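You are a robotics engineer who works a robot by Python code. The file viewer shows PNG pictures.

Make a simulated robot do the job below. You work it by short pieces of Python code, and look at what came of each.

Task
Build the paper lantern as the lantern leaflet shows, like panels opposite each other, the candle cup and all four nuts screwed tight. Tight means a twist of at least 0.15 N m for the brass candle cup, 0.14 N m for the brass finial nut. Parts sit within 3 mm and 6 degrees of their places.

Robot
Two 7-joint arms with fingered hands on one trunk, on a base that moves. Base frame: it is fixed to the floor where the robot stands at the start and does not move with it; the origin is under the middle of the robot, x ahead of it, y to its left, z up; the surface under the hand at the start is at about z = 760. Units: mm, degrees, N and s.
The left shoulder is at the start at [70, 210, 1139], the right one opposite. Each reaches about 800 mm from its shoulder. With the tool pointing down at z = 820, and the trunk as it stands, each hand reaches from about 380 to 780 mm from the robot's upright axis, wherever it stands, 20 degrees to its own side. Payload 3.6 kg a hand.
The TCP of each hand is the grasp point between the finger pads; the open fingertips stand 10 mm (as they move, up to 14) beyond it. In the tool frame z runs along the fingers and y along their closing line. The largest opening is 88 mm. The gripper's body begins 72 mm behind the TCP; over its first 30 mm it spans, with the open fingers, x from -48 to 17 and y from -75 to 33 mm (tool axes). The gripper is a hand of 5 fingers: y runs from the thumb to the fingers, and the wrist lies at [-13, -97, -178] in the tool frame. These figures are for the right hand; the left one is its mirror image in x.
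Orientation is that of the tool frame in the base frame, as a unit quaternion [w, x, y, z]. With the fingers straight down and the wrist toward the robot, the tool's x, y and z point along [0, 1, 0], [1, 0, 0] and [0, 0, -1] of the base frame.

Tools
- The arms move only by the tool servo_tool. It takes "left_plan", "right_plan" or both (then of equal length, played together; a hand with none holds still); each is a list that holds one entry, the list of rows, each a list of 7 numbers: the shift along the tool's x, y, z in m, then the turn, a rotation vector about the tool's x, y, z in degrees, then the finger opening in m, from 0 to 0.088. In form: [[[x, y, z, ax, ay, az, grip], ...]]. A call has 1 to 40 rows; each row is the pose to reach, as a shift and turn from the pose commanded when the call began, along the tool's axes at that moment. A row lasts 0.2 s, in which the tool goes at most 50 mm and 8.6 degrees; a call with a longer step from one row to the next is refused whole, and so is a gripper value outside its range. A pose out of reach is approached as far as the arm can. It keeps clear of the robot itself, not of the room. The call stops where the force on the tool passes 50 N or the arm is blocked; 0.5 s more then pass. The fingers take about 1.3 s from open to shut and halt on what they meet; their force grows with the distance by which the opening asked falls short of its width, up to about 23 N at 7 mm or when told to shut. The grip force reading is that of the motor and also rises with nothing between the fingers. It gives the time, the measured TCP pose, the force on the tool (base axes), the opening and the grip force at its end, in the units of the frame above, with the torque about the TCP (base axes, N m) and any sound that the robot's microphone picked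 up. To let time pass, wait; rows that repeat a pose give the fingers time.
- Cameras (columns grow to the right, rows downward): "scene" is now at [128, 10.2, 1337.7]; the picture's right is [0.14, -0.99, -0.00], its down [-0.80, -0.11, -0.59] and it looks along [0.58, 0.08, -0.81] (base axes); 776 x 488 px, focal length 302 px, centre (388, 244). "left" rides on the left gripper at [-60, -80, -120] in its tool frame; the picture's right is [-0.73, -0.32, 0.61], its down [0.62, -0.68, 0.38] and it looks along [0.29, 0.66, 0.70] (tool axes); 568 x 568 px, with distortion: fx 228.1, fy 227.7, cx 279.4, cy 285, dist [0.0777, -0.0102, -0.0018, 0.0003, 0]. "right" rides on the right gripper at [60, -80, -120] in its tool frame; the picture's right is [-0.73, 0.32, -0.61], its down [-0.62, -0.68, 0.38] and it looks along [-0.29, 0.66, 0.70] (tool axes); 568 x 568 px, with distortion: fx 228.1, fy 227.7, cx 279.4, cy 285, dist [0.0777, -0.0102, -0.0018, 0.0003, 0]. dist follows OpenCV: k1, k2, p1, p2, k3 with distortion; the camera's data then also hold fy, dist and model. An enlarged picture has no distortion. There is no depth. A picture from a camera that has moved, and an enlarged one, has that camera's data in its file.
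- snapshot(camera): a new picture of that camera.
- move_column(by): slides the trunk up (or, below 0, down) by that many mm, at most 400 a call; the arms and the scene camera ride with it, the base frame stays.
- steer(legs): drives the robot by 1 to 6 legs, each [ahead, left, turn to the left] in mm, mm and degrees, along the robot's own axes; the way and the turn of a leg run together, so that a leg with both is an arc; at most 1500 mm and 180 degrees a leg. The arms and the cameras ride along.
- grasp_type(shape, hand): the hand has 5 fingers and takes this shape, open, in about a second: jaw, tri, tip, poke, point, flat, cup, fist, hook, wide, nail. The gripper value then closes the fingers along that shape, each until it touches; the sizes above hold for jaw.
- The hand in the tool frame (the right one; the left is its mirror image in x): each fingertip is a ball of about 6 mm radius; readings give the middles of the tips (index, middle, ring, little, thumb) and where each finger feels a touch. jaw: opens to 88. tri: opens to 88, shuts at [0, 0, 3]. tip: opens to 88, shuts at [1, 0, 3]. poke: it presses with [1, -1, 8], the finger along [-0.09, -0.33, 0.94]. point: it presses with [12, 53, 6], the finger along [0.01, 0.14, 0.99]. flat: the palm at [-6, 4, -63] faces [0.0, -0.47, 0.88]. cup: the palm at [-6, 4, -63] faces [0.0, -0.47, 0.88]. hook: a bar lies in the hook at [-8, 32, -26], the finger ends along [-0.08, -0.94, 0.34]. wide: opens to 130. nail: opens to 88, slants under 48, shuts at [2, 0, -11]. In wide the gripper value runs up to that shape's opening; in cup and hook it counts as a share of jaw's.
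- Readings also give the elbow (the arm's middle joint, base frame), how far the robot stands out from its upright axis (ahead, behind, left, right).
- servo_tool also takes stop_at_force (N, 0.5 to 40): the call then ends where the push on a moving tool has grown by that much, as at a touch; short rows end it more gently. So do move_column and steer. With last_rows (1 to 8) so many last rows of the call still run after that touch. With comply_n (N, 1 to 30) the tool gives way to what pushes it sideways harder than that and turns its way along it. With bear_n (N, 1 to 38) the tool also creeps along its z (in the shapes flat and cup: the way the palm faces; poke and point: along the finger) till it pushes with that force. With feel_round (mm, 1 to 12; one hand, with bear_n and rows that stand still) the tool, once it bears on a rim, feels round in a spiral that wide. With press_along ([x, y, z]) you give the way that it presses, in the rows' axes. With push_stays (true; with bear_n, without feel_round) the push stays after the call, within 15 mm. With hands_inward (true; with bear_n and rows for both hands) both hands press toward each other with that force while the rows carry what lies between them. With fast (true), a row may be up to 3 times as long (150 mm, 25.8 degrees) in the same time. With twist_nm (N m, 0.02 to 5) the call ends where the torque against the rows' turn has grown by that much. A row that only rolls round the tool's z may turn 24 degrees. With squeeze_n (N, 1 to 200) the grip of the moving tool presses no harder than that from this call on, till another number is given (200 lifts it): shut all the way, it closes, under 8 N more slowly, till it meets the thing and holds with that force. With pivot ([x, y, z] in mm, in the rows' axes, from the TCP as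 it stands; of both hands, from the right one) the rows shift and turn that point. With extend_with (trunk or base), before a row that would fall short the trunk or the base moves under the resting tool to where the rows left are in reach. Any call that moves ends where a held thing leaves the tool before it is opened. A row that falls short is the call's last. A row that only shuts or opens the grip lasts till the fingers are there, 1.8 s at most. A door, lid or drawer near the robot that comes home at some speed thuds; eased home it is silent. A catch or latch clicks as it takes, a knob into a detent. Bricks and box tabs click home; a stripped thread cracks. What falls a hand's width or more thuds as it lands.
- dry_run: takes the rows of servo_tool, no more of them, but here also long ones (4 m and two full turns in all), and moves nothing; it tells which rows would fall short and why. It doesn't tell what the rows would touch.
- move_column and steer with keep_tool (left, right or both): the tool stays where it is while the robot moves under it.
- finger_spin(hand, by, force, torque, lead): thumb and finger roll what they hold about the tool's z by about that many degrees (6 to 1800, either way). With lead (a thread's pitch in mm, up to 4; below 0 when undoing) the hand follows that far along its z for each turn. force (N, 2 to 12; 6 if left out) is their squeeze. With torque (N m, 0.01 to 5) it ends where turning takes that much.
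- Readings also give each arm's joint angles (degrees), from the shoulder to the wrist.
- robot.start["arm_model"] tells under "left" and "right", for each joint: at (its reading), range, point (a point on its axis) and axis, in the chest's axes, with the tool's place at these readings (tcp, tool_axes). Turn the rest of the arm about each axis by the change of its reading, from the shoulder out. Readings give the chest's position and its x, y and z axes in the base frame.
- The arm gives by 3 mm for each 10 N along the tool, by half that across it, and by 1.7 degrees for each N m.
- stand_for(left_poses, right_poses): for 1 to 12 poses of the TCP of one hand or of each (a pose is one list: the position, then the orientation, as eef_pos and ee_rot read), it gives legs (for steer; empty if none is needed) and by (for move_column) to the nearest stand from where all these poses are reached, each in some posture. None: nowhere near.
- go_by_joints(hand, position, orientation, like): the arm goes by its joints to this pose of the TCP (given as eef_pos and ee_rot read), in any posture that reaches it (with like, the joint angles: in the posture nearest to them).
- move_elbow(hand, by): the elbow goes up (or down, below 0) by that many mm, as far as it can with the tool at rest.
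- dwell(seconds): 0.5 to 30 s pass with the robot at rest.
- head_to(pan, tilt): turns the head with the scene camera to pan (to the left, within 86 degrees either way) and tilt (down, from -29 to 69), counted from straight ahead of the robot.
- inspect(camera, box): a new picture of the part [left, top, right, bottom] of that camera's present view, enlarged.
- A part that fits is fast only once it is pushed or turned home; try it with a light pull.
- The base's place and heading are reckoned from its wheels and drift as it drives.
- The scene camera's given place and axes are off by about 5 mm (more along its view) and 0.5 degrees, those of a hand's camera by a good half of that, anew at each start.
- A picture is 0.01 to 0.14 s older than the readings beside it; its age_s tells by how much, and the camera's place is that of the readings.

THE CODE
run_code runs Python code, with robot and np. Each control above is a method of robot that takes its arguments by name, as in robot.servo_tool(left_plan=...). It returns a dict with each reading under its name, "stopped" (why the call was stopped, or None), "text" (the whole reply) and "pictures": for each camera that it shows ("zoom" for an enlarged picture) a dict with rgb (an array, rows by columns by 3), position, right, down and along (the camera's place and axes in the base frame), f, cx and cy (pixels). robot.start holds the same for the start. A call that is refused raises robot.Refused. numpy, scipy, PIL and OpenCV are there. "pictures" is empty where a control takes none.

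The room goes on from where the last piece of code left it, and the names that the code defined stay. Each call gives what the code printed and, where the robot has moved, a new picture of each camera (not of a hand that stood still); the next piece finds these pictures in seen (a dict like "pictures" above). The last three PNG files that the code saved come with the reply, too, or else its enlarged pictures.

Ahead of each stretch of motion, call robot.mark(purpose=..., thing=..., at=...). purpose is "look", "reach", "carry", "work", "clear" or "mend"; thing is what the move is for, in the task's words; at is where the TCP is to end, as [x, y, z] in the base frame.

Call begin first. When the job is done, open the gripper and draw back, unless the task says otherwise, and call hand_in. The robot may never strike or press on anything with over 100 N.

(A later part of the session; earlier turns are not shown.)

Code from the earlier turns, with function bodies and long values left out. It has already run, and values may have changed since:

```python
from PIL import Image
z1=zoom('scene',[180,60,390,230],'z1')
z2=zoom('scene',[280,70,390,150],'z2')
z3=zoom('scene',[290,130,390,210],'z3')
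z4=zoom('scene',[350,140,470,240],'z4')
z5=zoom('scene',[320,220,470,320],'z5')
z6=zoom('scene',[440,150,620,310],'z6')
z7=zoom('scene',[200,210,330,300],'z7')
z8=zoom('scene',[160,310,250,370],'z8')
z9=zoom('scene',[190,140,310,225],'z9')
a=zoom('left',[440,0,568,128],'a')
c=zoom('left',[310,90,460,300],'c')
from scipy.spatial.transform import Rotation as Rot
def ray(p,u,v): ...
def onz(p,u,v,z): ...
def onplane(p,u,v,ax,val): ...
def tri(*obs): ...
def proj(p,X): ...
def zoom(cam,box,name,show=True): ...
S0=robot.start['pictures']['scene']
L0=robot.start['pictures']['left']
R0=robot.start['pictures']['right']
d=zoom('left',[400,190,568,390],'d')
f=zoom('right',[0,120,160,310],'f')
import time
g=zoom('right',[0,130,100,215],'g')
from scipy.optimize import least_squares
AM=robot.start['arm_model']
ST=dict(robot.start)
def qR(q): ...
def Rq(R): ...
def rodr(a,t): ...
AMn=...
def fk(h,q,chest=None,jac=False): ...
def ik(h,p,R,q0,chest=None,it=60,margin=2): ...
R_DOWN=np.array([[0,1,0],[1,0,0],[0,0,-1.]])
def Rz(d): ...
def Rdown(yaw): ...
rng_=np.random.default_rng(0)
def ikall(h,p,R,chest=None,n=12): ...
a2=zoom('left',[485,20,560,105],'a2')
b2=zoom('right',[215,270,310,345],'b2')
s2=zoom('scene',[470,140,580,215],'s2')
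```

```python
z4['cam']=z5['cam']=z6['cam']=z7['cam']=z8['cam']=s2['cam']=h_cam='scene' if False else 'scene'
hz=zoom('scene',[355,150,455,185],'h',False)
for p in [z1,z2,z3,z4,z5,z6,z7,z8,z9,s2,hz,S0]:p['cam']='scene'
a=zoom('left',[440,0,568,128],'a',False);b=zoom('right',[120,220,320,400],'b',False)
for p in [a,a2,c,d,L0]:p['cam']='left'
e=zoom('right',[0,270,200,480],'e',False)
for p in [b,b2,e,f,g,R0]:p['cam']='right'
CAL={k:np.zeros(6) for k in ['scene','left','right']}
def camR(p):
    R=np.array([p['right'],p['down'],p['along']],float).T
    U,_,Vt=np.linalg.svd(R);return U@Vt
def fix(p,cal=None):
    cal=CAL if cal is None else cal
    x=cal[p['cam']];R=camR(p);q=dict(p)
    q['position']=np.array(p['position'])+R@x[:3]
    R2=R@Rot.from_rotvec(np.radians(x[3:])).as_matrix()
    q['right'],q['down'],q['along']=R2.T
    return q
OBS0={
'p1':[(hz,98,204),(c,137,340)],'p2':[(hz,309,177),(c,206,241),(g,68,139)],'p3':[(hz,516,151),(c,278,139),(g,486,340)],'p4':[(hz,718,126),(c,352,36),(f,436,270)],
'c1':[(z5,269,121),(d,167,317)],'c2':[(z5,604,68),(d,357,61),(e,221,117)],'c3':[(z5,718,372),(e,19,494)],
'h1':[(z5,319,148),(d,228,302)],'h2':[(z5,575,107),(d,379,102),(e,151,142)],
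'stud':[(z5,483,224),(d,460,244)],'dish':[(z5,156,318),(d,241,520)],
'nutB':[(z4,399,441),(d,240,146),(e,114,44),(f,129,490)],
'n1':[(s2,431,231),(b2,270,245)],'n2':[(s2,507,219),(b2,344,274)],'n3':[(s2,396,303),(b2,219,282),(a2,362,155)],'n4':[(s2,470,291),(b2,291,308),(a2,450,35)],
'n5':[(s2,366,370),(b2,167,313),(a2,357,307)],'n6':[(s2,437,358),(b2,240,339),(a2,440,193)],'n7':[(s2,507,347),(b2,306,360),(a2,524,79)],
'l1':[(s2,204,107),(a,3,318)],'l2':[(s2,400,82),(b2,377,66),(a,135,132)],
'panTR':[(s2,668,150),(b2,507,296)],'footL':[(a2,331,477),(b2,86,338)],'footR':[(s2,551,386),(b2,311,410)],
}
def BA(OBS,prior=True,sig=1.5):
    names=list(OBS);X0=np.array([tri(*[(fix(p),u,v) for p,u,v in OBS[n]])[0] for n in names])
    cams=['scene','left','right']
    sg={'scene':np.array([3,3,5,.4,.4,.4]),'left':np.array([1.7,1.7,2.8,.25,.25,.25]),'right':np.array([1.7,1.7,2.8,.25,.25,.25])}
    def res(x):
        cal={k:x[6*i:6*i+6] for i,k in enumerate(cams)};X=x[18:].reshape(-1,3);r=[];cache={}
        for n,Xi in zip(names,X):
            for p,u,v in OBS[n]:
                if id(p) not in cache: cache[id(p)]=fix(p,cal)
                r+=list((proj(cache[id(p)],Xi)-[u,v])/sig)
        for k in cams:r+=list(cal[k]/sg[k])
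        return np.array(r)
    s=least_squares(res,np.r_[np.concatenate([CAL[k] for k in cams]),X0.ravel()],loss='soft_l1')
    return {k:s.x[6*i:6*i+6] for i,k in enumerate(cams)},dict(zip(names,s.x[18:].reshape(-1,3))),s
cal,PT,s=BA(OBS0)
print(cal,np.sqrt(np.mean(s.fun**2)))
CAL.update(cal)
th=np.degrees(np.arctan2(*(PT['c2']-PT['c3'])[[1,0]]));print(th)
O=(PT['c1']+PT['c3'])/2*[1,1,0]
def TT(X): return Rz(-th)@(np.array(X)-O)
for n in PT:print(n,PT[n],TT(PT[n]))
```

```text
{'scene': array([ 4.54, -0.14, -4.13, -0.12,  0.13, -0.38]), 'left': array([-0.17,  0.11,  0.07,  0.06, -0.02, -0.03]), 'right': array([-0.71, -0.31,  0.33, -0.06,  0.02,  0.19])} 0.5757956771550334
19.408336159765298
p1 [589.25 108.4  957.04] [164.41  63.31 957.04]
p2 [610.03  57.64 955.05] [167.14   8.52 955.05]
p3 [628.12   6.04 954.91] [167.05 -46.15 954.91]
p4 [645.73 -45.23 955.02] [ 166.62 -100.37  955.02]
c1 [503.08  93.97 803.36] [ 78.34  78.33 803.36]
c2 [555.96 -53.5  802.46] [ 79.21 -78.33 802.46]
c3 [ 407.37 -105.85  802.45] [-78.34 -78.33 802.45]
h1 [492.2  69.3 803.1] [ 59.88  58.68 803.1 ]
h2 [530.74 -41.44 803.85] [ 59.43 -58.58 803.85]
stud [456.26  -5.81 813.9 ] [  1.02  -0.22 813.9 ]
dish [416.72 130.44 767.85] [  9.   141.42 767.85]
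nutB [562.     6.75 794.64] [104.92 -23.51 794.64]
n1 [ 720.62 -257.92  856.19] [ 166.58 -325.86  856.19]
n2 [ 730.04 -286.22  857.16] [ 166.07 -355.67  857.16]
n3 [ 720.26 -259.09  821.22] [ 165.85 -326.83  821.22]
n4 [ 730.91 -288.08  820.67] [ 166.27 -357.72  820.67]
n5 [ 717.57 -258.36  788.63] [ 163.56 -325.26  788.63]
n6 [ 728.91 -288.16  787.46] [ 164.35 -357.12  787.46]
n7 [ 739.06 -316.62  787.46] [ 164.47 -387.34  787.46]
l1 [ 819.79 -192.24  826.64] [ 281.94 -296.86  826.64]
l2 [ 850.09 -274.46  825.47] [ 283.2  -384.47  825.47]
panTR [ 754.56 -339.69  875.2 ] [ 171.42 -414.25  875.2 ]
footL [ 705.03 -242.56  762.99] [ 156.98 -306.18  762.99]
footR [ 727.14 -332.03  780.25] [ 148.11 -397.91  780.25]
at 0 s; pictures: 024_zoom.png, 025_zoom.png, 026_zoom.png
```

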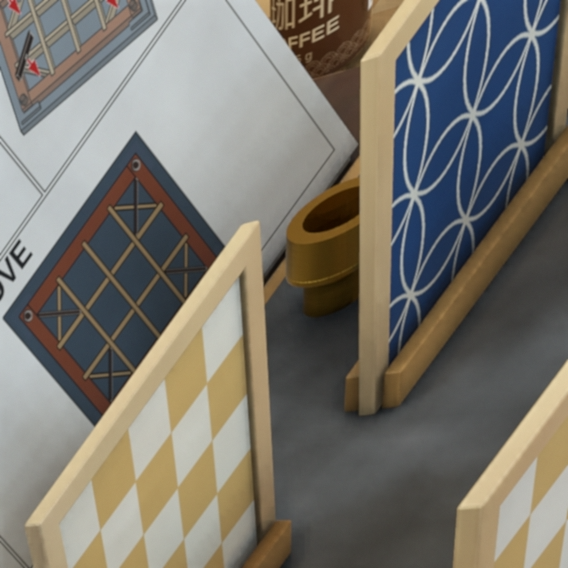

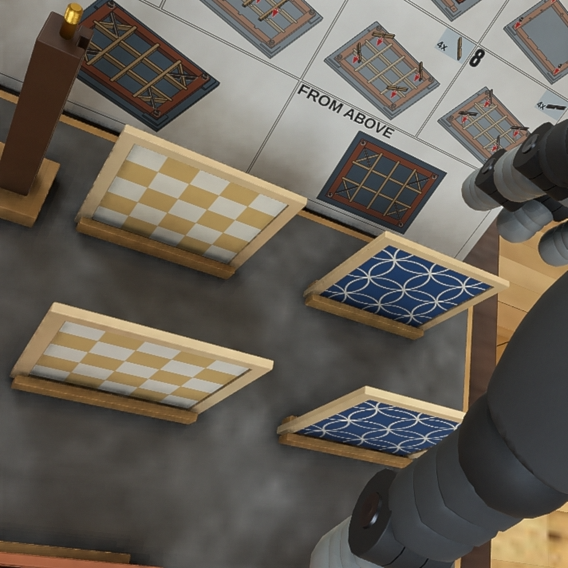

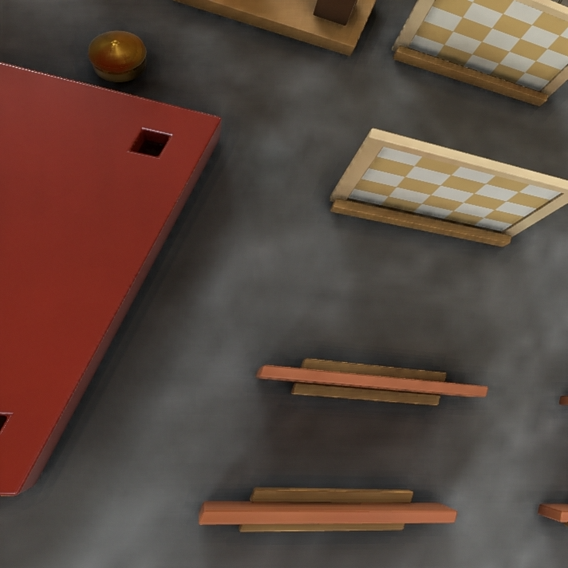

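```python
A2=fix(a2)
zt=762
print('panel bottom',TT(onz(A2,300,488,zt)),TT(onz(A2,277,490,zt)))
print('cup bottom edge',[TT(onz(A2,u,v,zt)) for u,v in [(194,330),(205,339),(230,336),(255,326),(275,314)]])
def circ(P):
    P=np.array(P)[:,:2];A=np.c_[2*P,np.ones(len(P))];s=np.linalg.lstsq(A,(P**2).sum(1),rcond=None)[0];return s[:2],np.sqrt(s[2]+s[0]**2+s[1]**2)
for zc in [785,790,795,800]:
    print(zc,'outer',circ([TT(onz(A2,u,v,zc)) for u,v in [(167,214),(178,190),(205,163),(245,140),(277,130),(180,231),(215,229),(250,214),(277,198)]]),
      'inner',circ([TT(onz(A2,u,v,zc)) for u,v in [(192,203),(205,178),(240,155),(277,144),(205,213),(240,206),(277,186)]]))
print('leaflet BR corner',TT(onz(A2,276,79,zt+6)),'bottom',TT(onz(A2,133,277,zt+6)),TT(onz(fix(b2),88,137,zt+6)))
print('mat edge',TT(onz(A2,135,310,zt)),TT(onz(fix(b2),430,345,zt)),TT(onz(fix(b2),420,540,zt)))
Sx=fix(S0)
print('leaflet tops',[TT(tri((Sx,u,v),(fix(R0),u2,v2))[0]) for u,v,u2,v2 in [(388,70,149,18),(563,53,357,203)]])
print('table front',[TT(onz(Sx,u,v,zt)) for u,v in [(152,400),(655,298)]])
print('robot',TT([0,0,0]))
Z6=fix(z6)
print('rail tops',[TT(tri((Z6,u,v),(fix(e),u2,v2))[0]) for u,v,u2,v2 in [(241,370,258,371),(387,344,487,391),(271,441,201,513),(426,415,456,516)]])
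print('rails2',[TT(onz(Z6,u,v,792)) for u,v in [(459,331),(595,307),(500,399),(644,373)]])
print('panel tops',[TT(onz(Z6,u,v,877)) for u,v in [(169,84),(306,66),(376,54),(504,39),(220,184),(368,163),(442,150),(582,131)]])
Z7=fix(z7)
for zf in [780,785,790]:print('frame',zf,[TT(onz(Z7,u,v,zf)) for u,v in [(291,159),(578,117),(588,353),(270,406)]])
print('nuts',TT(onz(Z7,158,131,795)),TT(onz(Z7,143,262,795)),TT(onz(Z6,577,274,795)))
Z8=fix(z8)
print('candle ring',circ([TT(onz(Z8,u,v,zt+12)) for u,v in [(385,240),(425,245),(446,280),(430,330),(385,362),(335,358),(315,325)]]))
for zc in [820,830,840,850]:print(zc,circ([TT(onz(Z8,u,v,zc)) for u,v in [(214,250),(235,203),(292,179),(328,205),(315,255),(250,286)]]))
Image.new('RGB',(8,8)).save('blank.png')
```

```text
panel bottom [ 162.41 -304.99  762.  ] [ 166.91 -304.99  762.  ]
cup bottom edge [array([ 212.19, -359.24,  762.  ]), array([ 207.95, -355.68,  762.  ]), array([ 202.52, -355.49,  762.  ]), array([ 198.37, -357.61,  762.  ]), array([ 195.77, -360.6 ,  762.  ])]
785 outer (array([ 211.71, -376.73]), np.float64(14.382226836246453)) inner (array([ 211.41, -376.94]), np.float64(9.785203662325465))
790 outer (array([ 208.32, -369.81]), np.float64(14.194230186751371)) inner (array([ 208.02, -370.02]), np.float64(9.657296800315187))
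795 outer (array([ 204.92, -362.89]), np.float64(14.006233537265194)) inner (array([ 204.62, -363.1 ]), np.float64(9.529389938319996))
800 outer (array([ 201.53, -355.97]), np.float64(13.818236887768803)) inner (array([ 201.23, -356.18]), np.float64(9.40148307630723))
leaflet BR corner [ 233.2  -433.62  768.  ] bottom [ 233.13 -373.06  768.  ] [ 234.49 -289.37  768.  ]
mat edge [ 230.61 -369.19  762.  ] [ 203.87 -468.55  762.  ] [ 116.43 -468.17  762.  ]
leaflet tops [array([ 394.15,  -23.13, 1021.02]), array([ 278.86, -359.56, 1074.16])]
table front [array([-142.62,  496.91,  762.  ]), array([-144.1 , -489.39,  762.  ])]
robot [-427.38  156.87    0.  ]
rail tops [array([ -30.63, -137.73,  799.46]), array([ -30.32, -245.67,  798.95]), array([ -84.53, -137.98,  798.04]), array([ -86.39, -245.74,  798.09])]
rails2 [array([ -26.71, -306.07,  792.  ]), array([ -26.92, -414.02,  792.  ]), array([ -82.56, -305.25,  792.  ]), array([ -83.45, -414.27,  792.  ])]
panel tops [array([ 171.65, -140.62,  877.  ]), array([ 170.77, -248.67,  877.  ]), array([ 173.29, -306.9 ,  877.  ]), array([ 170.49, -412.63,  877.  ]), array([  70.37, -141.68,  877.  ]), array([  69.02, -249.16,  877.  ]), array([  70.54, -305.69,  877.  ]), array([  68.46, -413.14,  877.  ])]
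frame 780 [array([165.83, 353.47, 780.  ]), array([165.23, 233.09, 780.  ]), array([ 45.21, 232.9 , 780.  ]), array([ 45.3 , 353.19, 780.  ])]
frame 785 [array([161.62, 351.39, 785.  ]), array([161.03, 232.08, 785.  ]), array([ 42.08, 231.89, 785.  ]), array([ 42.17, 351.12, 785.  ])]
frame 790 [array([157.41, 349.31, 790.  ]), array([156.82, 231.07, 790.  ]), array([ 38.95, 230.89, 790.  ]), array([ 39.04, 349.04, 790.  ])]
nuts [179.12 402.8  795.  ] [111.99 401.05 795.  ] [   0.92 -415.72  795.  ]
candle ring (array([-70.79, 416.48]), np.float64(14.25188804002941))
820 (array([-69.95, 417.45]), np.float64(11.610276161375582))
830 (array([-74.48, 411.74]), np.float64(11.387482257288605))
840 (array([-79.02, 406.03]), np.float64(11.164688353215668))
850 (array([-83.56, 400.32]), np.float64(10.941894449145659))
at 0 s; pictures: blank.png
```

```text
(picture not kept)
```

```python
def marg(h,q):
    r=AMn[h]['rng'];return np.min(np.minimum(q-r[:,0],r[:,1]-q))
def ikm(h,p,R,chest,seeds):
    # best joint margin by bisection on the margin
    best=-1;bq=None
    for q0 in seeds:
        for mg in [1,5,10,15,20]:
            q,e=ik(h,np.array(p,float),R,q0,chest,it=40,margin=mg)
            if e>1:break
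            q0=q
            if mg>best:best,bq=mg,q
        if best>=20:break
    return best,bq
KEY=[('right','cup',(205,-365,785),90),('right','cupup',(205,-365,910),90),
('right','railpick',(-85,-192,792),0),('right','railpick2',(-85,-360,792),0),
('right','railN',(-58,0,835),0),('right','railR',(0,-58,835),90),('right','railL',(0,58,835),-90),('right','railLhi',(0,58,1000),-90),('right','railF180',(58,0,835),180),
('right','panel',(171,-360,868),0),('right','panelLhi',(0,58,1075),90),('right','panelNhi',(-58,0,1075),0),
('right','post-90',(166,-100,915),-90),('right','postput',(59,-59,940),90),
('left','post0',(166,63,915),0),('left','post180',(59,-59,940),-180),('left','post90',(166,63,915),90),
('left','nutfar',(179,403,785),-30),('left','candle',(-75,412,815),0),('left','frame',(100,291,830),0),('left','framehi',(0,0,1030),0)]
seeds={h:[AMn[h]['at'],np.array([40,40,-40,80,0,-30,0.]),np.array([60,30,-20,80,-80,-30,60.]),np.array([60,60,-90,80,120,-30,60.]),np.array([60,30,-20,80,80,40,-60.])] for h in AMn}
t0=time.time()
for (su,sv) in [(-430,-40),(-430,-120),(-470,-120)]:
    print('stand',su,sv)
    for hnd,nm,p,yaw in KEY:
        print('  %-6s%-10s'%(hnd,nm),[ikm(hnd,np.array(p)-[su,sv,0],Rdown(yaw),[3,0,cz],seeds[hnd])[0] for cz in [1040,1138,1240,1340]])
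print(time.time()-t0)
```

```text
stand -430 -40
  right cup        [-1, -1, -1, -1]
  right cupup      [-1, -1, -1, -1]
  right railpick   [-1, 1, 15, 20]
  right railpick2  [-1, 5, 20, 20]
  right railN      [15, 10, 5, 15]
  right railR      [20, 20, 20, 20]
  right railL      [-1, -1, -1, -1]
  right railLhi    [-1, -1, -1, -1]
  right railF180   [-1, -1, -1, -1]
  right panel      [20, 20, 20, 20]
  right panelLhi   [20, 20, 20, 20]
  right panelNhi   [10, 20, 15, 15]
  right post-90    [-1, -1, -1, -1]
  right postput    [20, 20, 20, 20]
  left  post0      [20, 20, 20, 20]
  left  post180    [-1, -1, -1, -1]
  left  post90     [-1, -1, -1, -1]
  left  nutfar     [20, 20, -1, -1]
  left  candle     [15, 20, 20, 20]
  left  frame      [20, 20, 20, 20]
  left  framehi    [15, 15, 10, 10]
stand -430 -120
  right cup        [1, -1, -1, -1]
  right cupup      [-1, 1, -1, -1]
  right railpick   [-1, 1, 15, 20]
  right railpick2  [-1, 1, 15, 20]
  right railN      [10, 5, 5, 10]
  right railR      [20, 20, 20, 20]
  right railL      [-1, -1, -1, -1]
  right railLhi    [-1, -1, -1, -1]
  right railF180   [-1, -1, -1, -1]
  right panel      [20, 20, 20, 20]
  right panelLhi   [20, 20, 20, 20]
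  right panelNhi   [10, 15, 10, 5]
  right post-90    [-1, -1, -1, -1]
  right postput    [20, 20, 20, 20]
  left  post0      [20, 20, 20, 20]
  left  post180    [-1, -1, -1, -1]
  left  post90     [-1, -1, 1, 5]
  left  nutfar     [20, -1, -1, -1]
  left  candle     [20, 20, 20, 20]
  left  frame      [20, 20, 20, 20]
  left  framehi    [15, 5, 5, 10]
stand -470 -120
  right cup        [-1, -1, -1, -1]
  right cupup      [-1, -1, -1, -1]
  right railpick   [1, 5, 15, 20]
  right railpick2  [-1, 5, 20, 20]
  right railN      [10, 10, 10, 10]
  right railR      [20, 20, 20, 20]
  right railL      [-1, -1, -1, -1]
  right railLhi    [-1, -1, -1, -1]
  right railF180   [-1, -1, -1, -1]
  right panel      [20, 20, 20, 20]
  right panelLhi   [15, 20, 20, 20]
  right panelNhi   [15, 15, 15, 10]
  right post-90    [-1, -1, -1, -1]
  right postput    [20, 20, 20, 20]
  left  post0      [20, 20, 20, 20]
  left  post180    [-1, -1, -1, -1]
  left  post90     [-1, -1, 1, -1]
  left  nutfar     [-1, -1, -1, -1]
  left  candle     [20, 20, 20, 20]
  left  frame      [20, 20, 20, 20]
  left  framehi    [15, 15, 15, 15]
12.876228332519531
at 0 s; pictures: none, as the robot has not moved
```

```python
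def Z(cam,box,name=None):
    p=zoom(cam,box,name or 'tmp',name is not None);p['cam']=cam;return p
hr=Z('scene',[540,0,776,175],'hr')
hl=Z('scene',[110,0,340,215],'hl')
def toolT(hand,st=None):
    st=ST if st is None else st
    return np.array(st[hand+'_eef_pos'],float),qR(st[hand+'_ee_rot'])
from PIL import ImageDraw
def overlay(p,name,pts=(),segs=(),scale=1,crop=None,col=(0,255,0)):
    im=Image.fromarray(p['rgb'])
    if scale!=1: im=im.resize((im.width*scale,im.height*scale),Image.BICUBIC)
    dr=ImageDraw.Draw(im);q=fix(p)
    for X in pts:
        u,v=(proj(q,X)+0.5)*scale-0.5;dr.line([u-4,v,u+4,v],fill=(255,0,255));dr.line([u,v-4,u,v+4],fill=(255,0,255))
    for sgm in segs:
        sgm=np.array(sgm,float)
        if 'dist' in p: sgm=np.concatenate([np.linspace(a_,b_,6) for a_,b_ in zip(sgm[:-1],sgm[1:])])
        if np.any((sgm-q['position'])@q['along']<5):continue
        uv=(proj(q,sgm)+0.5)*scale-0.5;dr.line([tuple(x) for x in uv],fill=col)
    if crop: im=im.crop([c_*scale for c_ in crop])
    im.save(name+'.png')
for hnd,pic,nm in [('right',hr,'hr'),('left',hl,'hl')]:
    P,R=toolT(hnd);sx=1 if hnd=='right' else -1
    pts=[P+R@np.array(t) for t in ST[hnd+'_fingertips']]+[P,P+R@[-13*sx,-97,-178],P+R@[60*sx,-80,-120]]
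    overlay(pic,nm,pts)
P,R=toolT('right')
overlay(R0,'r0',[P+R@np.array(t) for t in ST['right_fingertips']]+[P],scale=2,crop=(180,180,568,480))
```

```text
at 0 s; pictures: hr.png, hl.png, r0.png
```

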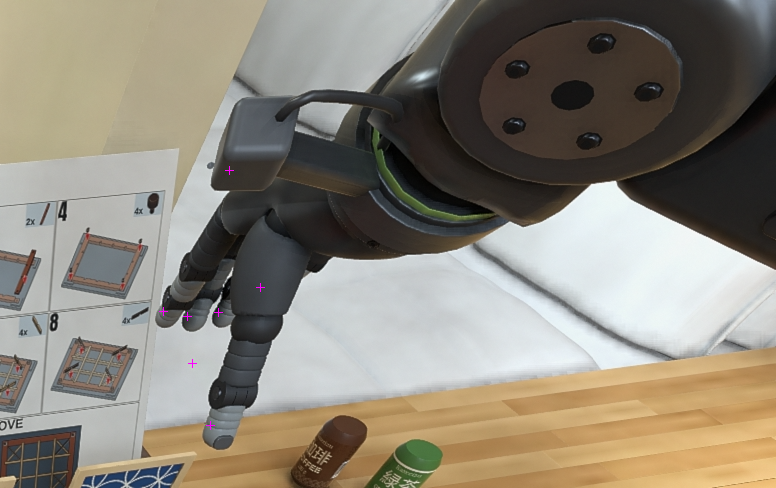

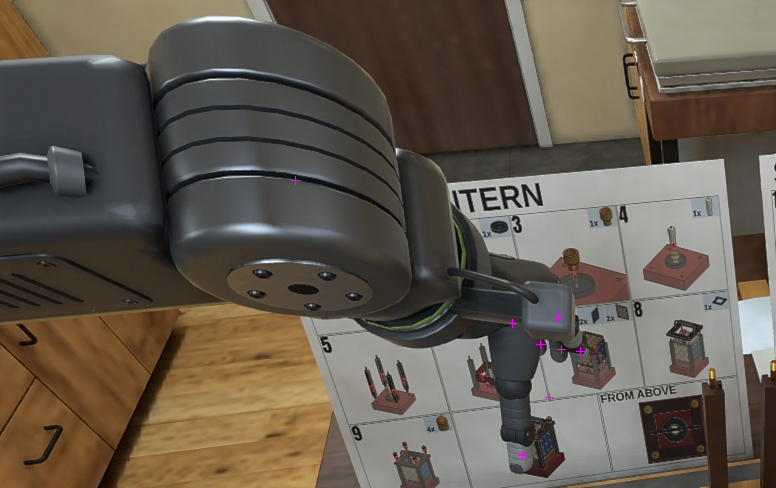

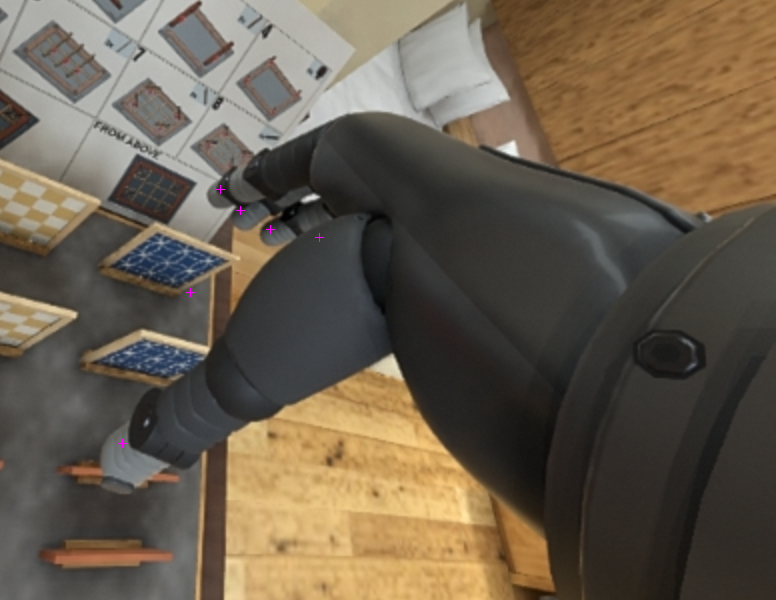

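```python
def reachm(hnd,p,yaw,stand,czs=(1000,1100,1200,1300,1390)):
    su,sv,hd=stand
    pr=Rz(-hd)@(np.array(p,float)-[su,sv,0])
    return [ikm(hnd,pr,Rdown(yaw-hd),[3,0,cz],seeds[hnd])[0] for cz in czs]
KEY=[('right','cup',(205,-365,785),90),('right','cup75',(205,-365,785),75),('right','cupup',(205,-365,920),85),
('right','railpick',(-85,-192,792),0),('right','railpick2',(-85,-360,792),0),('left','railpickL',(-30,-192,792),0),
('right','railN',(-58,0,835),0),('left','railN',(-58,0,835),0),('right','railR',(0,-58,835),90),('left','railL',(0,58,835),-90),('right','railF180',(58,0,835),180),('right','railF180hi',(58,0,1010),180),('left','railF180',(58,0,835),-180),
('right','panelNhi',(-58,0,1085),0),('right','panelFhi',(58,0,1085),0),
('left','post90',(166,63,915),90),('left','put-90',(59,-59,940),-90),
('left','nutfar',(179,403,785),-10),('left','candle',(-75,412,815),0)]
for stand in [(-420,-200,0),(-420,-260,0),(-420,-200,15),(-420,-160,25)]:
    print('stand',stand)
    for hnd,nm,p,yaw in KEY:
        print('  %-6s%-10s'%(hnd,nm),reachm(hnd,p,yaw,stand))
```

```text
stand (-420, -200, 0)
  right cup        [10, 15, -1, -1, -1]
  right cup75      [20, 20, 20, -1, -1]
  right cupup      [5, 15, 15, 15, -1]
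  right railpick   [5, 10, 10, 20, 20]
  right railpick2  [-1, -1, 10, 20, 20]
  left  railpickL  [10, 10, 5, 20, 20]
  right railN      [1, -1, -1, 1, -1]
  left  railN      [-1, -1, 5, 20, 20]
  right railR      [20, 20, 20, 20, 15]
  left  railL      [20, 20, 20, 20, 20]
  right railF180   [-1, -1, -1, -1, -1]
  right railF180hi [-1, -1, -1, -1, -1]
  left  railF180   [-1, -1, 1, 1, -1]
  right panelNhi   [5, 5, 1, 1, -1]
  right panelFhi   [-1, 5, 5, 5, 5]
  left  post90     [-1, -1, 1, 5, 10]
  left  put-90     [15, 20, 20, 20, 20]
  left  nutfar     [-1, -1, -1, -1, -1]
  left  candle     [20, 20, 20, 20, 15]
stand (-420, -260, 0)
  right cup        [15, 15, -1, -1, -1]
  right cup75      [20, 20, 20, -1, -1]
  right cupup      [10, 15, 20, 20, -1]
  right railpick   [10, 5, 5, 15, 20]
  right railpick2  [-1, -1, 10, 20, 20]
  left  railpickL  [1, 10, 10, 20, 20]
  right railN      [-1, -1, -1, -1, -1]
  left  railN      [-1, -1, 5, 20, 20]
  right railR      [20, 20, 20, 15, -1]
  left  railL      [15, 20, 20, 20, 20]
  right railF180   [-1, -1, -1, -1, -1]
  right railF180hi [-1, -1, -1, -1, -1]
  left  railF180   [-1, -1, 1, 1, -1]
  right panelNhi   [-1, -1, -1, -1, -1]
  right panelFhi   [-1, -1, -1, -1, -1]
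  left  post90     [1, -1, 1, 5, 10]
  left  put-90     [15, 20, 20, 20, 20]
  left  nutfar     [-1, -1, -1, -1, -1]
  left  candle     [20, 20, 20, 20, -1]
stand (-420, -200, 15)
  right cup        [20, 20, 20, -1, -1]
  right cup75      [20, 20, 20, 15, -1]
  right cupup      [10, 20, 20, 20, 20]
  right railpick   [-1, 1, 10, 20, 20]
  right railpick2  [-1, -1, 1, 20, 20]
  left  railpickL  [20, 15, 10, 15, 20]
  right railN      [10, 5, 5, 5, 10]
  left  railN      [1, 5, 15, 20, 20]
  right railR      [20, 20, 20, 20, 20]
  left  railL      [20, 20, 20, 20, 20]
  right railF180   [-1, -1, -1, -1, -1]
  right railF180hi [-1, -1, -1, -1, -1]
  left  railF180   [-1, -1, -1, -1, -1]
  right panelNhi   [5, 10, 10, 10, 5]
  right panelFhi   [10, 15, 15, 15, 15]
  left  post90     [-1, -1, 1, 5, -1]
  left  put-90     [15, 20, 20, 20, 20]
  left  nutfar     [-1, -1, -1, -1, -1]
  left  candle     [20, 20, 20, 20, -1]
stand (-420, -160, 25)
  right cup        [15, 20, 20, -1, -1]
  right cup75      [20, 20, 20, 20, -1]
  right cupup      [10, 15, 20, 20, 20]
  right railpick   [-1, -1, 5, 20, 20]
  right railpick2  [-1, -1, 1, 20, 20]
  left  railpickL  [5, 5, 5, 15, 5]
  right railN      [15, 10, 5, 5, 15]
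  left  railN      [10, 10, 15, 20, 20]
  right railR      [15, 20, 20, 20, 20]
  left  railL      [20, 20, 20, 20, 15]
  right railF180   [-1, 1, 1, -1, -1]
  right railF180hi [-1, -1, -1, 1, 1]
  left  railF180   [-1, -1, -1, -1, -1]
  right panelNhi   [1, 10, 20, 15, 10]
  right panelFhi   [10, 15, 15, 10, 10]
  left  post90     [-1, -1, -1, -1, -1]
  left  put-90     [10, 20, 20, 20, 15]
  left  nutfar     [-1, -1, -1, -1, -1]
  left  candle     [20, 20, 20, 20, -1]
at 0 s; pictures: none, as the robot has not moved
```

```python
sb=Z('scene',[240,330,580,488],'sb')
print(robot.stand_for(right_poses=[list(O+Rz(th)@np.array([205,-365,785.]))+Rq(Rdown(th+90))]))
```

```text
{'stopped': None, 'text': 'legs: [[150.0, -450.0, 0.0], [0.0, 0.0, 60.0]]\nby: -100.0', 'legs': [[150.0, -450.0, 0.0], [0.0, 0.0, 60.0]], 'by': -100.0, 'pictures': {}}
at 0 s; pictures: scene, sb.png
```

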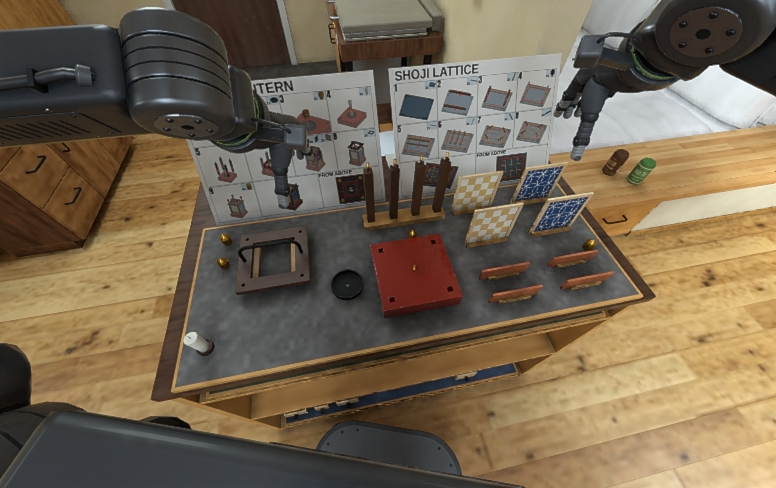

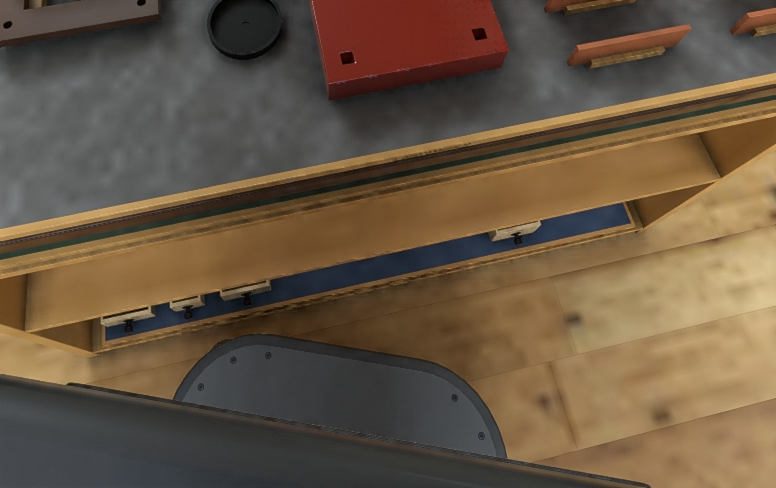

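```python
SB=fix(sb)
outl=[(173,400),(195,365),(225,341),(262,334),(340,346),(420,360),(460,375),(490,410),(507,457)]
for zb in [200,260,320]:
    print(zb,[onz(SB,u,v,zb)[:2].round(0) for u,v in outl])
for zb in [0,60,120]:
    print('cab bottom',zb,TT(onz(SB,95,356,zb)),TT(onz(SB,641,231,zb)))
for zb in [300,400,500]:
    print('shelf',zb,TT(onz(SB,27,331,zb)),TT(onz(SB,720,180,zb)))
```

```text
200 [array([127., 227.]), array([171., 208.]), array([205., 173.]), array([221., 122.]), array([222.,   9.]), array([ 221., -105.]), array([ 211., -161.]), array([ 176., -203.]), array([ 128., -226.])]
260 [array([127., 215.]), array([168., 197.]), array([201., 164.]), array([216., 116.]), array([217.,   9.]), array([216., -99.]), array([ 206., -152.]), array([ 173., -192.]), array([ 128., -214.])]
320 [array([127., 204.]), array([166., 186.]), array([197., 155.]), array([211., 110.]), array([212.,   9.]), array([211., -93.]), array([ 202., -144.]), array([ 171., -181.]), array([ 128., -201.])]
cab bottom 0 [-132.98  488.24    0.  ] [-130.62 -488.85    0.  ]
cab bottom 60 [-140.74  471.76   60.  ] [-138.49 -461.61   60.  ]
cab bottom 120 [-148.5   455.29  120.  ] [-146.35 -434.37  120.  ]
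shelf 300 [-125.68  493.15  300.  ] [-127.11 -499.64  300.  ]
shelf 400 [-143.04  457.31  400.  ] [-144.33 -440.12  400.  ]
shelf 500 [-160.41  421.47  500.  ] [-161.56 -380.61  500.  ]
at 0 s; pictures: none, as the robot has not moved
```

```python
PICS=[]
def upd(r):
    for k,v in r.items():
        if k not in('pictures','text'):ST[k]=v
    return r
def leg_to(X,hd):
    x,y,h0=ST['robot x, y, heading'];phi=np.radians(hd-h0)
    d=Rz(-h0-np.degrees(phi)/2)@np.r_[np.array(X[:2])-[x,y],0]
    if abs(phi)>1e-3:d=d*phi/(2*np.sin(phi/2))
    return [float(d[0]),float(d[1]),float(hd-h0)]
def W(p): return O+Rz(th)@np.array(p,float)
leg=leg_to(W((-435,-200,0)),th+10);print(leg)
robot.mark(purpose='reach',thing='drip dish and candle cup',at=[float(x) for x in W((-35,54,1047))])
r=upd(robot.steer(legs=[leg]));print(r['text'])
```

```text
[23.322519950340357, -361.6240438743385, 29.308336159765297]
time_s: 2.8
left_eef_pos: [407.2, 30.3, 1046.4]
left_ee_rot: [-0.001, 0.503, 0.864, -0.001]
left_wrist_force: [0.1, 0.1, 0.5]
left_moment: [0.01, -0.02, 0.0]
left_width: 87.7
left_gripper_force: 0.1
left_shape: jaw
left_fingertips: [[-4.8, 49.3, 1.9], [8.5, 50.4, 2.5], [22.8, 50.1, 0.2], [36.8, 48.1, -16.7], [0.0, -50.0, 1.0]]
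left_joint angles: [115.8, 60.8, -98.8, 135.1, 72.8, -81.0, 76.1]
left_elbow: [86.0, 174.0, 1213.3]
right_eef_pos: [677.2, -247.1, 1091.8]
right_ee_rot: [0.0, 0.503, 0.864, 0.0]
right_wrist_force: [0.8, 0.2, 0.1]
right_moment: [0.06, -0.01, 0.02]
right_width: 87.6
right_gripper_force: 0.1
right_shape: jaw
right_fingertips: [[4.7, 49.8, 1.3], [-8.7, 50.3, 3.2], [-23.4, 49.9, -0.5], [-35.6, 47.7, -16.7], [1.2, -49.6, 0.6]]
right_joint angles: [110.0, 52.6, -90.2, 110.5, 75.3, -80.9, 59.2]
right_elbow: [565.5, -590.6, 1210.5]
trunk travel left (down, up): [-675.0, 265.0]
robot x, y, heading: [114.1, -343.0, 29.6]
stands out: [599.0, 267.0, 528.0, 501.0]
chest position: [117.8, -342.0, 1139.6]
chest axes: [[0.87, 0.4931, -0.0026], [-0.4931, 0.87, 0.0005], [0.0025, 0.0009, 1.0]]
head pan, tilt: [7.8, 53.9]
at 3 s; pictures: scene, right, left
```

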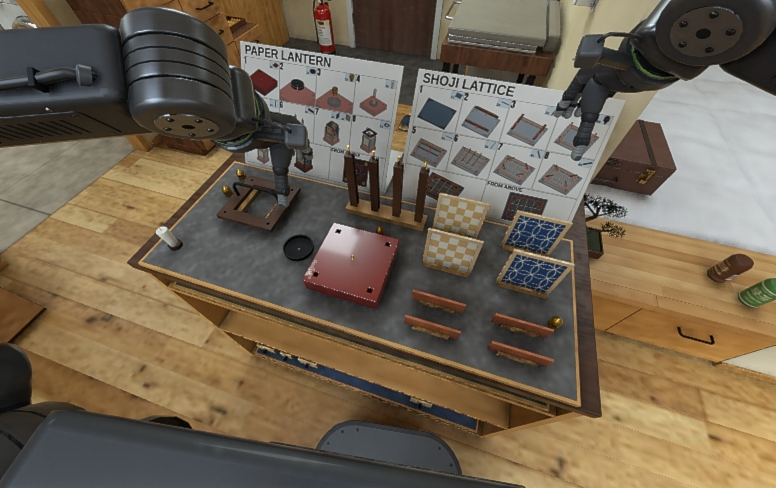

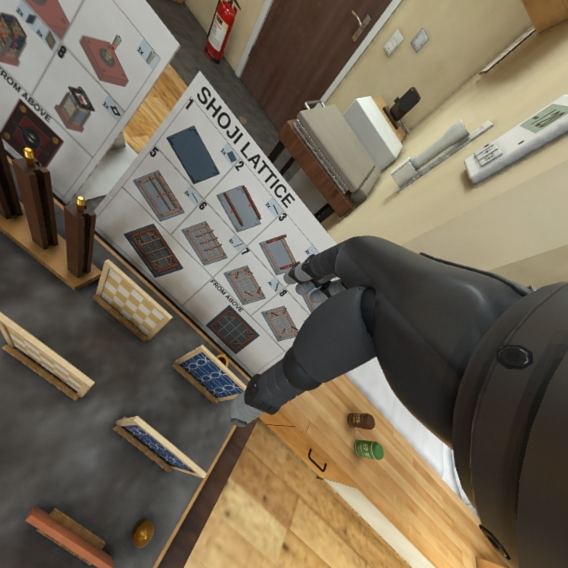

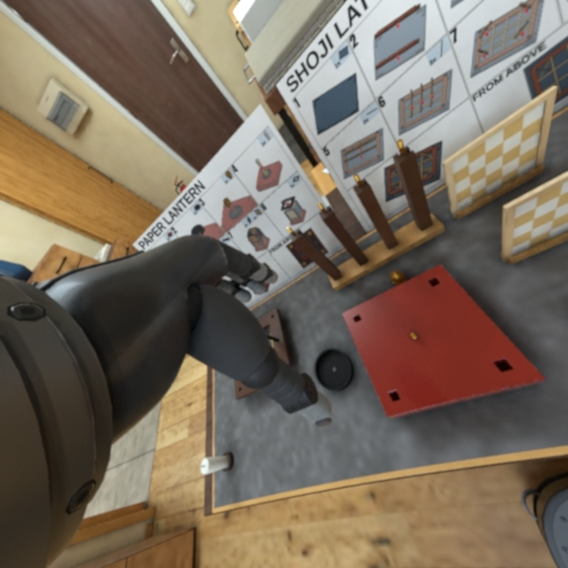

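```python
k1=Z('scene',[238,48,340,125],'k1')
k2=Z('scene',[300,100,400,170],'k2')
k3=Z('right',[160,310,270,420],'k3')
```

```text
at 3 s; pictures: k1.png, k2.png, k3.png
```

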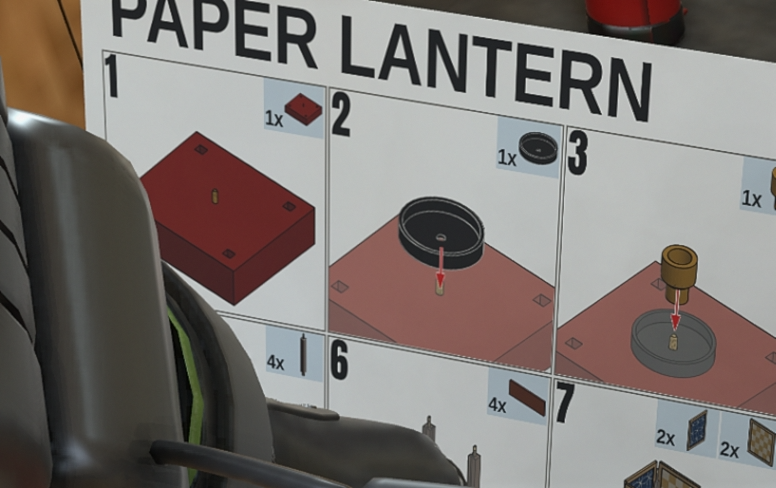

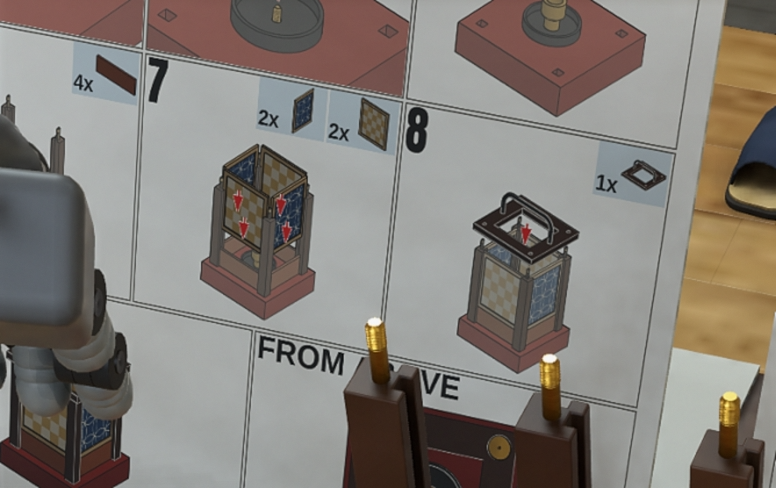

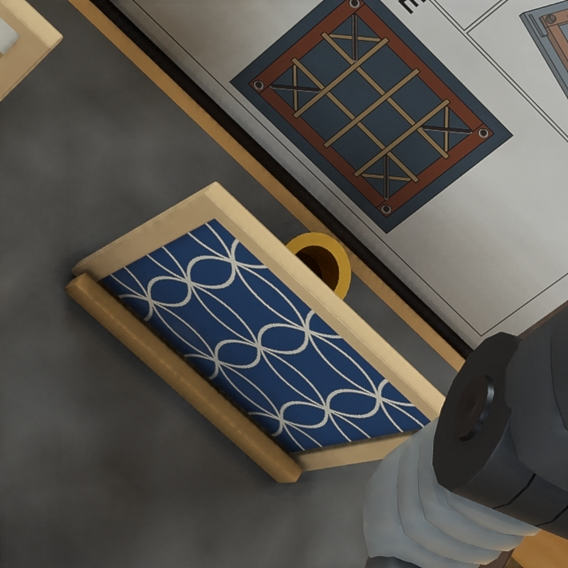

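```python
src = r'''
import numpy as np, cv2, time
from PIL import Image, ImageDraw
from scipy.spatial.transform import Rotation as Rot
from scipy.optimize import least_squares
from scipy.ndimage import map_coordinates, gaussian_filter1d
def RV(v): return Rot.from_rotvec(np.radians(v)).as_matrix()
def stand_tf(sid,P=None):
    d=(P or PAR).get('stand%d'%sid,np.zeros(3))
    R=Rz(d[2]-th); return R,-R@O+np.array([d[0],d[1],0])
def camT(p,P=None):
    P=P or PAR
    if '_R' not in p: p['_R']=camR(p)
    x=P['cal_'+p['cam']].copy()
    k='n_%s_%s'%(p['cam'],p.get('pid'))
    if k in P: x=x+P[k]
    R=p['_R']; pos=np.array(p['position'])+R@x[:3]; R=R@RV(x[3:])
    Rs,ts=stand_tf(p['sid'],P)
    return Rs@pos+ts,Rs@R
def pj(p,X,P=None,ct=None):
    pos,R=ct or camT(p,P); c=(np.atleast_2d(np.array(X,float))-pos)@R
    x=c[:,0]/c[:,2];y=c[:,1]/c[:,2]
    if p.get('dist') is not None:
        k1,k2,p1,p2,k3=p['dist'];r2=np.minimum(x*x+y*y,4.5);f=1+k1*r2+k2*r2*r2
        x,y=x*f+2*p1*x*y+p2*(r2+2*x*x),y*f+p1*(r2+2*y*y)+2*p2*x*y
    return np.stack([p['f']*x+p['cx']-.5,p.get('fy',p['f'])*y+p['cy']-.5],1)
def rayT(p,u,v):
    pos,R=camT(p);u=u+.5;v=v+.5
    if p.get('dist') is not None:
        K=np.array([[p['f'],0,p['cx']],[0,p.get('fy',p['f']),p['cy']],[0,0,1.]])
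        xy=cv2.undistortPointsIter(np.array([[[u,v]]],float),K,np.array(p['dist'],float),None,None,(3,100,1e-9))[0,0]
    else: xy=[(u-p['cx'])/p['f'],(v-p['cy'])/p['f']]
    d=R@np.r_[xy,1];return pos,d/np.linalg.norm(d)
def onT(p,u,v,val,ax=2):
    o,d=rayT(p,u,v);return o+d*(val-o[ax])/d[ax]
def triT(*obs):
    A=np.zeros((3,3));b=np.zeros(3);R=[]
    for p,u,v in obs:
        o,d=rayT(p,u,v);M=np.eye(3)-np.outer(d,d);A+=M;b+=M@o;R.append((o,M))
    X=np.linalg.solve(A,b);return X,np.array([np.linalg.norm(M@(X-o)) for o,M in R])
def tool(hand,st=None,P=None):
    st=st or ST;Rs,ts=stand_tf(st.get('sid',0),P)
    return Rs@np.array(st[hand+'_eef_pos'],float)+ts,Rs@qR(st[hand+'_ee_rot'])
def toB(p,R=None):
    Rs,ts=stand_tf(ST['sid']);q=Rs.T@(np.array(p,float)-ts)
    return q if R is None else (q,Rs.T@R)
def tag(p,cam):
    p['cam']=cam;p['sid']=ST['sid'];p['pid']=ST['pid'];p['st']={k:v for k,v in ST.items() if k!='arm_model'};return p
def upd(r):
    for k,v in r.items():
        if k not in('pictures','text','arm_model'):ST[k]=v
    ST['pid']+=1
    return r
_full={}
def full(cam):
    if _full.get(cam,{}).get('pid')!=ST['pid']:
        r=robot.snapshot(camera=cam);_full[cam]=tag(r['pictures'][cam],cam)
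    return _full[cam]
def Z(cam,box,name=None):
    p=tag(robot.inspect(camera=cam,box=[int(round(x)) for x in box])['pictures']['zoom'],cam)
    if name: Image.fromarray(p['rgb']).save(name+'.png')
    return p
def grab(cam,X,pad=6,name=None,minw=None):
    F=full(cam);uv=pj(F,X);H,Wd=F['rgb'].shape[:2]
    lo=uv.min(0)-pad;hi=uv.max(0)+pad;c=(lo+hi)/2;s=hi-lo
    s=np.maximum(s,np.array([Wd,H])/6. if minw is None else [minw,minw*H/Wd])
    lo=np.clip(c-s/2,0,[Wd-12,H-12]);hi=np.clip(c+s/2,lo+12,[Wd,H])
    return Z(cam,[lo[0],lo[1],hi[0],hi[1]],name)
# ---- edge models: each gives A,B (segment ends) and a visibility mask, for a camera position
def m_box(c,hs,R,cam,sel=None):
    A=[];B=[];V=[];c=np.array(c,float);hs=np.array(hs,float);cl=R.T@(cam-c);E=np.eye(3)
    for ax in range(3):
        i,j=[k for k in range(3) if k!=ax]
        for si in(-1,1):
            for sj in(-1,1):
                m=E[i]*si*hs[i]+E[j]*sj*hs[j]
                A.append(m-E[ax]*hs[ax]);B.append(m+E[ax]*hs[ax])
                fi=si*cl[i]>hs[i];fj=sj*cl[j]>hs[j]
                v=fi or fj
                if sel: v=v and sel(ax,np.sign(m),fi!=fj)
                V.append(v)
    return np.array(A)@R.T+c,np.array(B)@R.T+c,np.array(V,bool)
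def m_poly(pts,closed=True):
    pts=np.array(pts,float);B=np.roll(pts,-1,0)
    if not closed:pts,B=pts[:-1],B[:-1]
    return pts,B,np.ones(len(pts),bool)
def m_rect(c,hx,hy,R): return m_poly(np.array([[-hx,-hy,0],[hx,-hy,0],[hx,hy,0],[-hx,hy,0]])@R.T+np.array(c,float))
def m_circ(c,r,cam,R=np.eye(3),part='all',n=36):
    a=np.arange(n)*2*np.pi/n;c=np.array(c,float);N=np.c_[np.cos(a),np.sin(a),0*a]@R.T;Tn=np.c_[-np.sin(a),np.cos(a),0*a]@R.T
    M=c+r*N;h=r*np.pi/n;f=((cam-M)*N).sum(1)
    V={'all':f>-1e9,'near':f>0,'far':f<0}[part]
    return M-h*Tn,M+h*Tn,V
def m_cyl(c0,c1,r,cam):
    c0=np.array(c0,float);c1=np.array(c1,float);ax=(c1-c0)/np.linalg.norm(c1-c0);d=cam-c0;d=d-ax*(d@ax);D=np.linalg.norm(d);d/=D;s=np.cross(ax,d)
    ca=min(r/D,.99);sa=np.sqrt(1-ca*ca);o1=r*(ca*d+sa*s);o2=r*(ca*d-sa*s)
    return np.array([c0+o1,c0+o2]),np.array([c1+o1,c1+o2]),np.ones(2,bool)
def cat(*ms): return tuple(np.concatenate([m[i] for m in ms]) for i in range(3))
def measure(p,name,R=8,step=7,minc=5.,mask=None):
    ct=camT(p);A,B,V=MOD[name](PAR,ct[0],p)
    img=p.setdefault('_f',cv2.GaussianBlur(np.sqrt(p['rgb'].astype(np.float32)*255),(0,0),0.8));H,Wd=img.shape[:2]
    idx=[];ts=[]
    front=((A-ct[0])@ct[1][:,2]>10)&((B-ct[0])@ct[1][:,2]>10)
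    a=pj(p,A,ct=ct);b=pj(p,B,ct=ct)
    for i in np.where(V&front)[0]:
        L=np.linalg.norm(a[i]-b[i]);n=int(min(max(1,L//step),40));m=min(.35,3/max(L,1e-3))
        for t in (np.arange(n)+.5)/n: idx.append(i);ts.append(m+(1-2*m)*t)
    if not idx: return None
    idx=np.array(idx);ts=np.array(ts);X=A[idx]+(B-A)[idx]*ts[:,None]
    u=pj(p,X,ct=ct);tn=pj(p,X+(B-A)[idx]*.01,ct=ct)-u;tn/=np.linalg.norm(tn,axis=1)[:,None]+1e-12;nn=np.c_[-tn[:,1],tn[:,0]]
    s=np.arange(-R-2,R+2.01,.5);prof=0
    for k in(-2,-1,0,1,2):
        q=u[:,None,:]+k*tn[:,None,:]+s[None,:,None]*nn[:,None,:]
        prof=prof+np.stack([map_coordinates(img[:,:,c],[q[...,1],q[...,0]],order=1,mode='nearest') for c in range(3)],-1)/5
    G=np.linalg.norm(gaussian_filter1d(prof,1.2,axis=1,order=1),axis=2)*2/np.sqrt(3)
    pk=(G[:,1:-1]>=G[:,:-2])&(G[:,1:-1]>G[:,2:])&(np.abs(s[1:-1])<=R)
    sc=np.where(pk,np.sqrt(G[:,1:-1])*np.exp(-.5*(s[1:-1]/(R*.7))**2),0);j=sc.argmax(1)+1;r=np.arange(len(j))
    g0,g1,g2=G[r,j-1],G[r,j],G[r,j+1];off=s[j]+.5*.5*(g0-g2)/(g0-2*g1+g2-1e-9)
    ok=(sc.max(1)>0)&(g1>minc*.4)&(u[:,0]>R)&(u[:,0]<Wd-R)&(u[:,1]>R)&(u[:,1]<H-R)
    if mask is not None: ok&=mask(p,X,u)
    if p.get('mask') is not None: ok&=p['mask'](p,X,u)
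    if ok.sum()==0:return None
    return dict(p=p,name=name,idx=idx[ok],t=ts[ok],uv=(u+off[:,None]*nn)[ok],n=nn[ok])
def resid(m,P):
    p=m['p'];ct=camT(p,P)
    if 'pt' in m: return (pj(p,m['pt'](P),ct=ct)[0]-m['uv'])*m.get('w',1.)
    A,B,V=MOD[m['name']](P,ct[0],p);X=A[m['idx']]+(B-A)[m['idx']]*m['t'][:,None]
    w=m.get('w',1.)*min(1,np.sqrt(40/len(X)))
    return ((pj(p,X,ct=ct)-m['uv'])*m['n']).sum(1)*w
def solve(ms,free,prior=None,fs=.7):
    free={k:(list(range(len(PAR[k]))) if v is None else list(v)) for k,v in (free.items() if isinstance(free,dict) else [(k,None) for k in free])}
    prior=dict(PRI,**(prior or {}))
    keys=[(k,i) for k in free for i in free[k]];x0=np.array([PAR[k][i] for k,i in keys])
    class Tr(dict):
        def __getitem__(s,k): s.used.add(k);return dict.__getitem__(s,k)
        def get(s,k,d=None): s.used.add(k);return dict.get(s,k,d)
    dep=[]
    for m in ms:
        T_=Tr(PAR);T_.used=set();resid(m,T_);dep.append(T_.used)
    def mk(x):
        P=dict(PAR)
        for k in free:P[k]=PAR[k].copy()
        for (k,i),v in zip(keys,x):P[k][i]=v
        return P
    mu=np.array([prior[k][0][i] if k in prior else PAR[k][i] for k,i in keys]);sg=np.array([prior[k][1][i] if k in prior else 30. for k,i in keys],float)
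    x=x0.copy()
    for it in range(8):
        P=mk(x);rs=[resid(m,P) for m in ms];off=np.cumsum([0]+[len(r) for r in rs]);r=np.concatenate(rs);J=np.zeros((len(r),len(x)))
        for c,(k,i) in enumerate(keys):
            P2=dict(P);P2[k]=P[k].copy();P2[k][i]+=1e-3
            for j,m in enumerate(ms):
                if k in dep[j]:J[off[j]:off[j+1],c]=(resid(m,P2)-rs[j])/1e-3
        dx=np.zeros(len(x));f_=fs*(3 if it==0 else 1)
        for _ in range(12):
            w=1/(1+((r+J@dx)/f_)**2);Hm=J.T@(J*w[:,None])+np.diag(1/sg**2)
            dx=-np.linalg.solve(Hm,J.T@(w*r)+(x-mu)/sg**2)
        x=x+dx
        if it>0 and np.abs(dx).max()<.01:break
    PAR.update(mk(x));sd=np.sqrt(np.diag(np.linalg.inv(Hm)))
    for k in free:SD[k]=np.zeros(len(PAR[k]))
    for (k,i),v in zip(keys,sd):SD[k][i]=v
    return float(np.median(np.abs(r)))
def fit(pairs,free,Rs=(12,6,3),extra=(),prior=None,quiet=False):
    for R in Rs:
        ms=[m for m in (measure(p,n,R) for p,n in pairs) if m]
        e=solve(ms+list(extra),free,prior)
    if not quiet:
        print('fit med %.2f px'%e)
        for k in free:print(' ',k,PAR[k],'+-',SD[k])
    return ms
def draw(p,names=(),pts=(),ms=(),scale=1,crop=None,segs=()):
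    im=Image.fromarray(p['rgb'])
    if p.get('gamma'): im=Image.fromarray((255*(p['rgb']/255.)**p['gamma']).astype(np.uint8))
    if scale!=1: im=im.resize((int(im.width*scale),int(im.height*scale)),Image.BICUBIC)
    dr=ImageDraw.Draw(im);ct=camT(p);f=lambda X:(pj(p,X,ct=ct)+.5)*scale-.5
    S=list(segs)
    for n in names:
        A,B,V=MOD[n](PAR,ct[0],p);S+=list(zip(A[V],B[V]))
    for a,b in S:
        L=np.linspace(a,b,8)
        if np.all((L-ct[0])@ct[1][:,2]>5):dr.line([tuple(x) for x in f(L)],fill=(0,255,0))
    for m in ms:
        if m['p'] is p and 'idx' in m:
            for u,v in (m['uv']+.5)*scale-.5:dr.point((u,v),fill=(255,0,255))
    for X in pts:
        u,v=f(X)[0];dr.line([u-4,v,u+4,v],fill=(255,0,255));dr.line([u,v-4,u,v+4],fill=(255,0,255))
    return im.crop([int(c*scale) for c in crop]) if crop else im
def sheet(ims,name='sheet',cols=2,h=None):
    ims=[Image.fromarray(i['rgb']) if isinstance(i,dict) else i for i in ims]
    if h: ims=[i.resize((int(i.width*h/i.height),h),Image.LANCZOS) for i in ims]
    rows=[ims[i:i+cols] for i in range(0,len(ims),cols)]
    S=Image.new('RGB',(max(sum(i.width for i in r) for r in rows),sum(max(i.height for i in r) for r in rows)));y=0
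    for r in rows:
        x=0
        for i in r:S.paste(i,(x,y));x+=i.width
        y+=max(i.height for i in r)
    S.save(name+'.png')
def boxpts(c,hs): return np.array(c,float)+np.array([[i,j,k] for i in(-1,1) for j in(-1,1) for k in(-1,1)])*np.array(hs,float)
'''
open('vis.py','w').write(src);exec(src)
PAR={'cal_'+k:CAL[k].copy() for k in CAL};PAR['stand0']=np.zeros(3);SD={};MOD={}
PRI={'cal_scene':(np.zeros(6),[3,3,5,.4,.4,.4]),'cal_left':(np.zeros(6),[1.7,1.7,2.8,.25,.25,.25]),'cal_right':(np.zeros(6),[1.7,1.7,2.8,.25,.25,.25]),'stand0':(np.zeros(3),[10,10,1])}
ST['sid']=1;ST['pid']=1
OLD=[z4,z5,z6,z7,z8,s2,hz,S0,a,a2,c,d,L0,b,b2,e,f,g,R0]
for p in OLD:p['sid']=0;p['pid']=0
tag(k3,'right');tag(k2,'scene')
PAR['base']=np.array([0,0,0,803.]);PAR['bdim']=np.array([78.5,59,5.5]);PAR['zt']=np.array([762.])
def m_base(P,cam,p):
    u,v,yw,z=P['base'];hb,hp,hh=P['bdim'];R=Rz(yw);c0=np.array([u,v,z])
    return cat(m_rect(c0,hb,hb,R),*[m_rect(c0+R@[i*hp,j*hp,0],hh,hh,R) for i in(-1,1) for j in(-1,1)])
MOD['base']=m_base
bp=boxpts([0,0,783],[80,80,22])
B1s=grab('scene',bp);B1l=grab('left',bp)
sheet([draw(B1s,['base']),draw(B1l,['base'])])
```

```text
at 3 s; pictures: sheet.png
```

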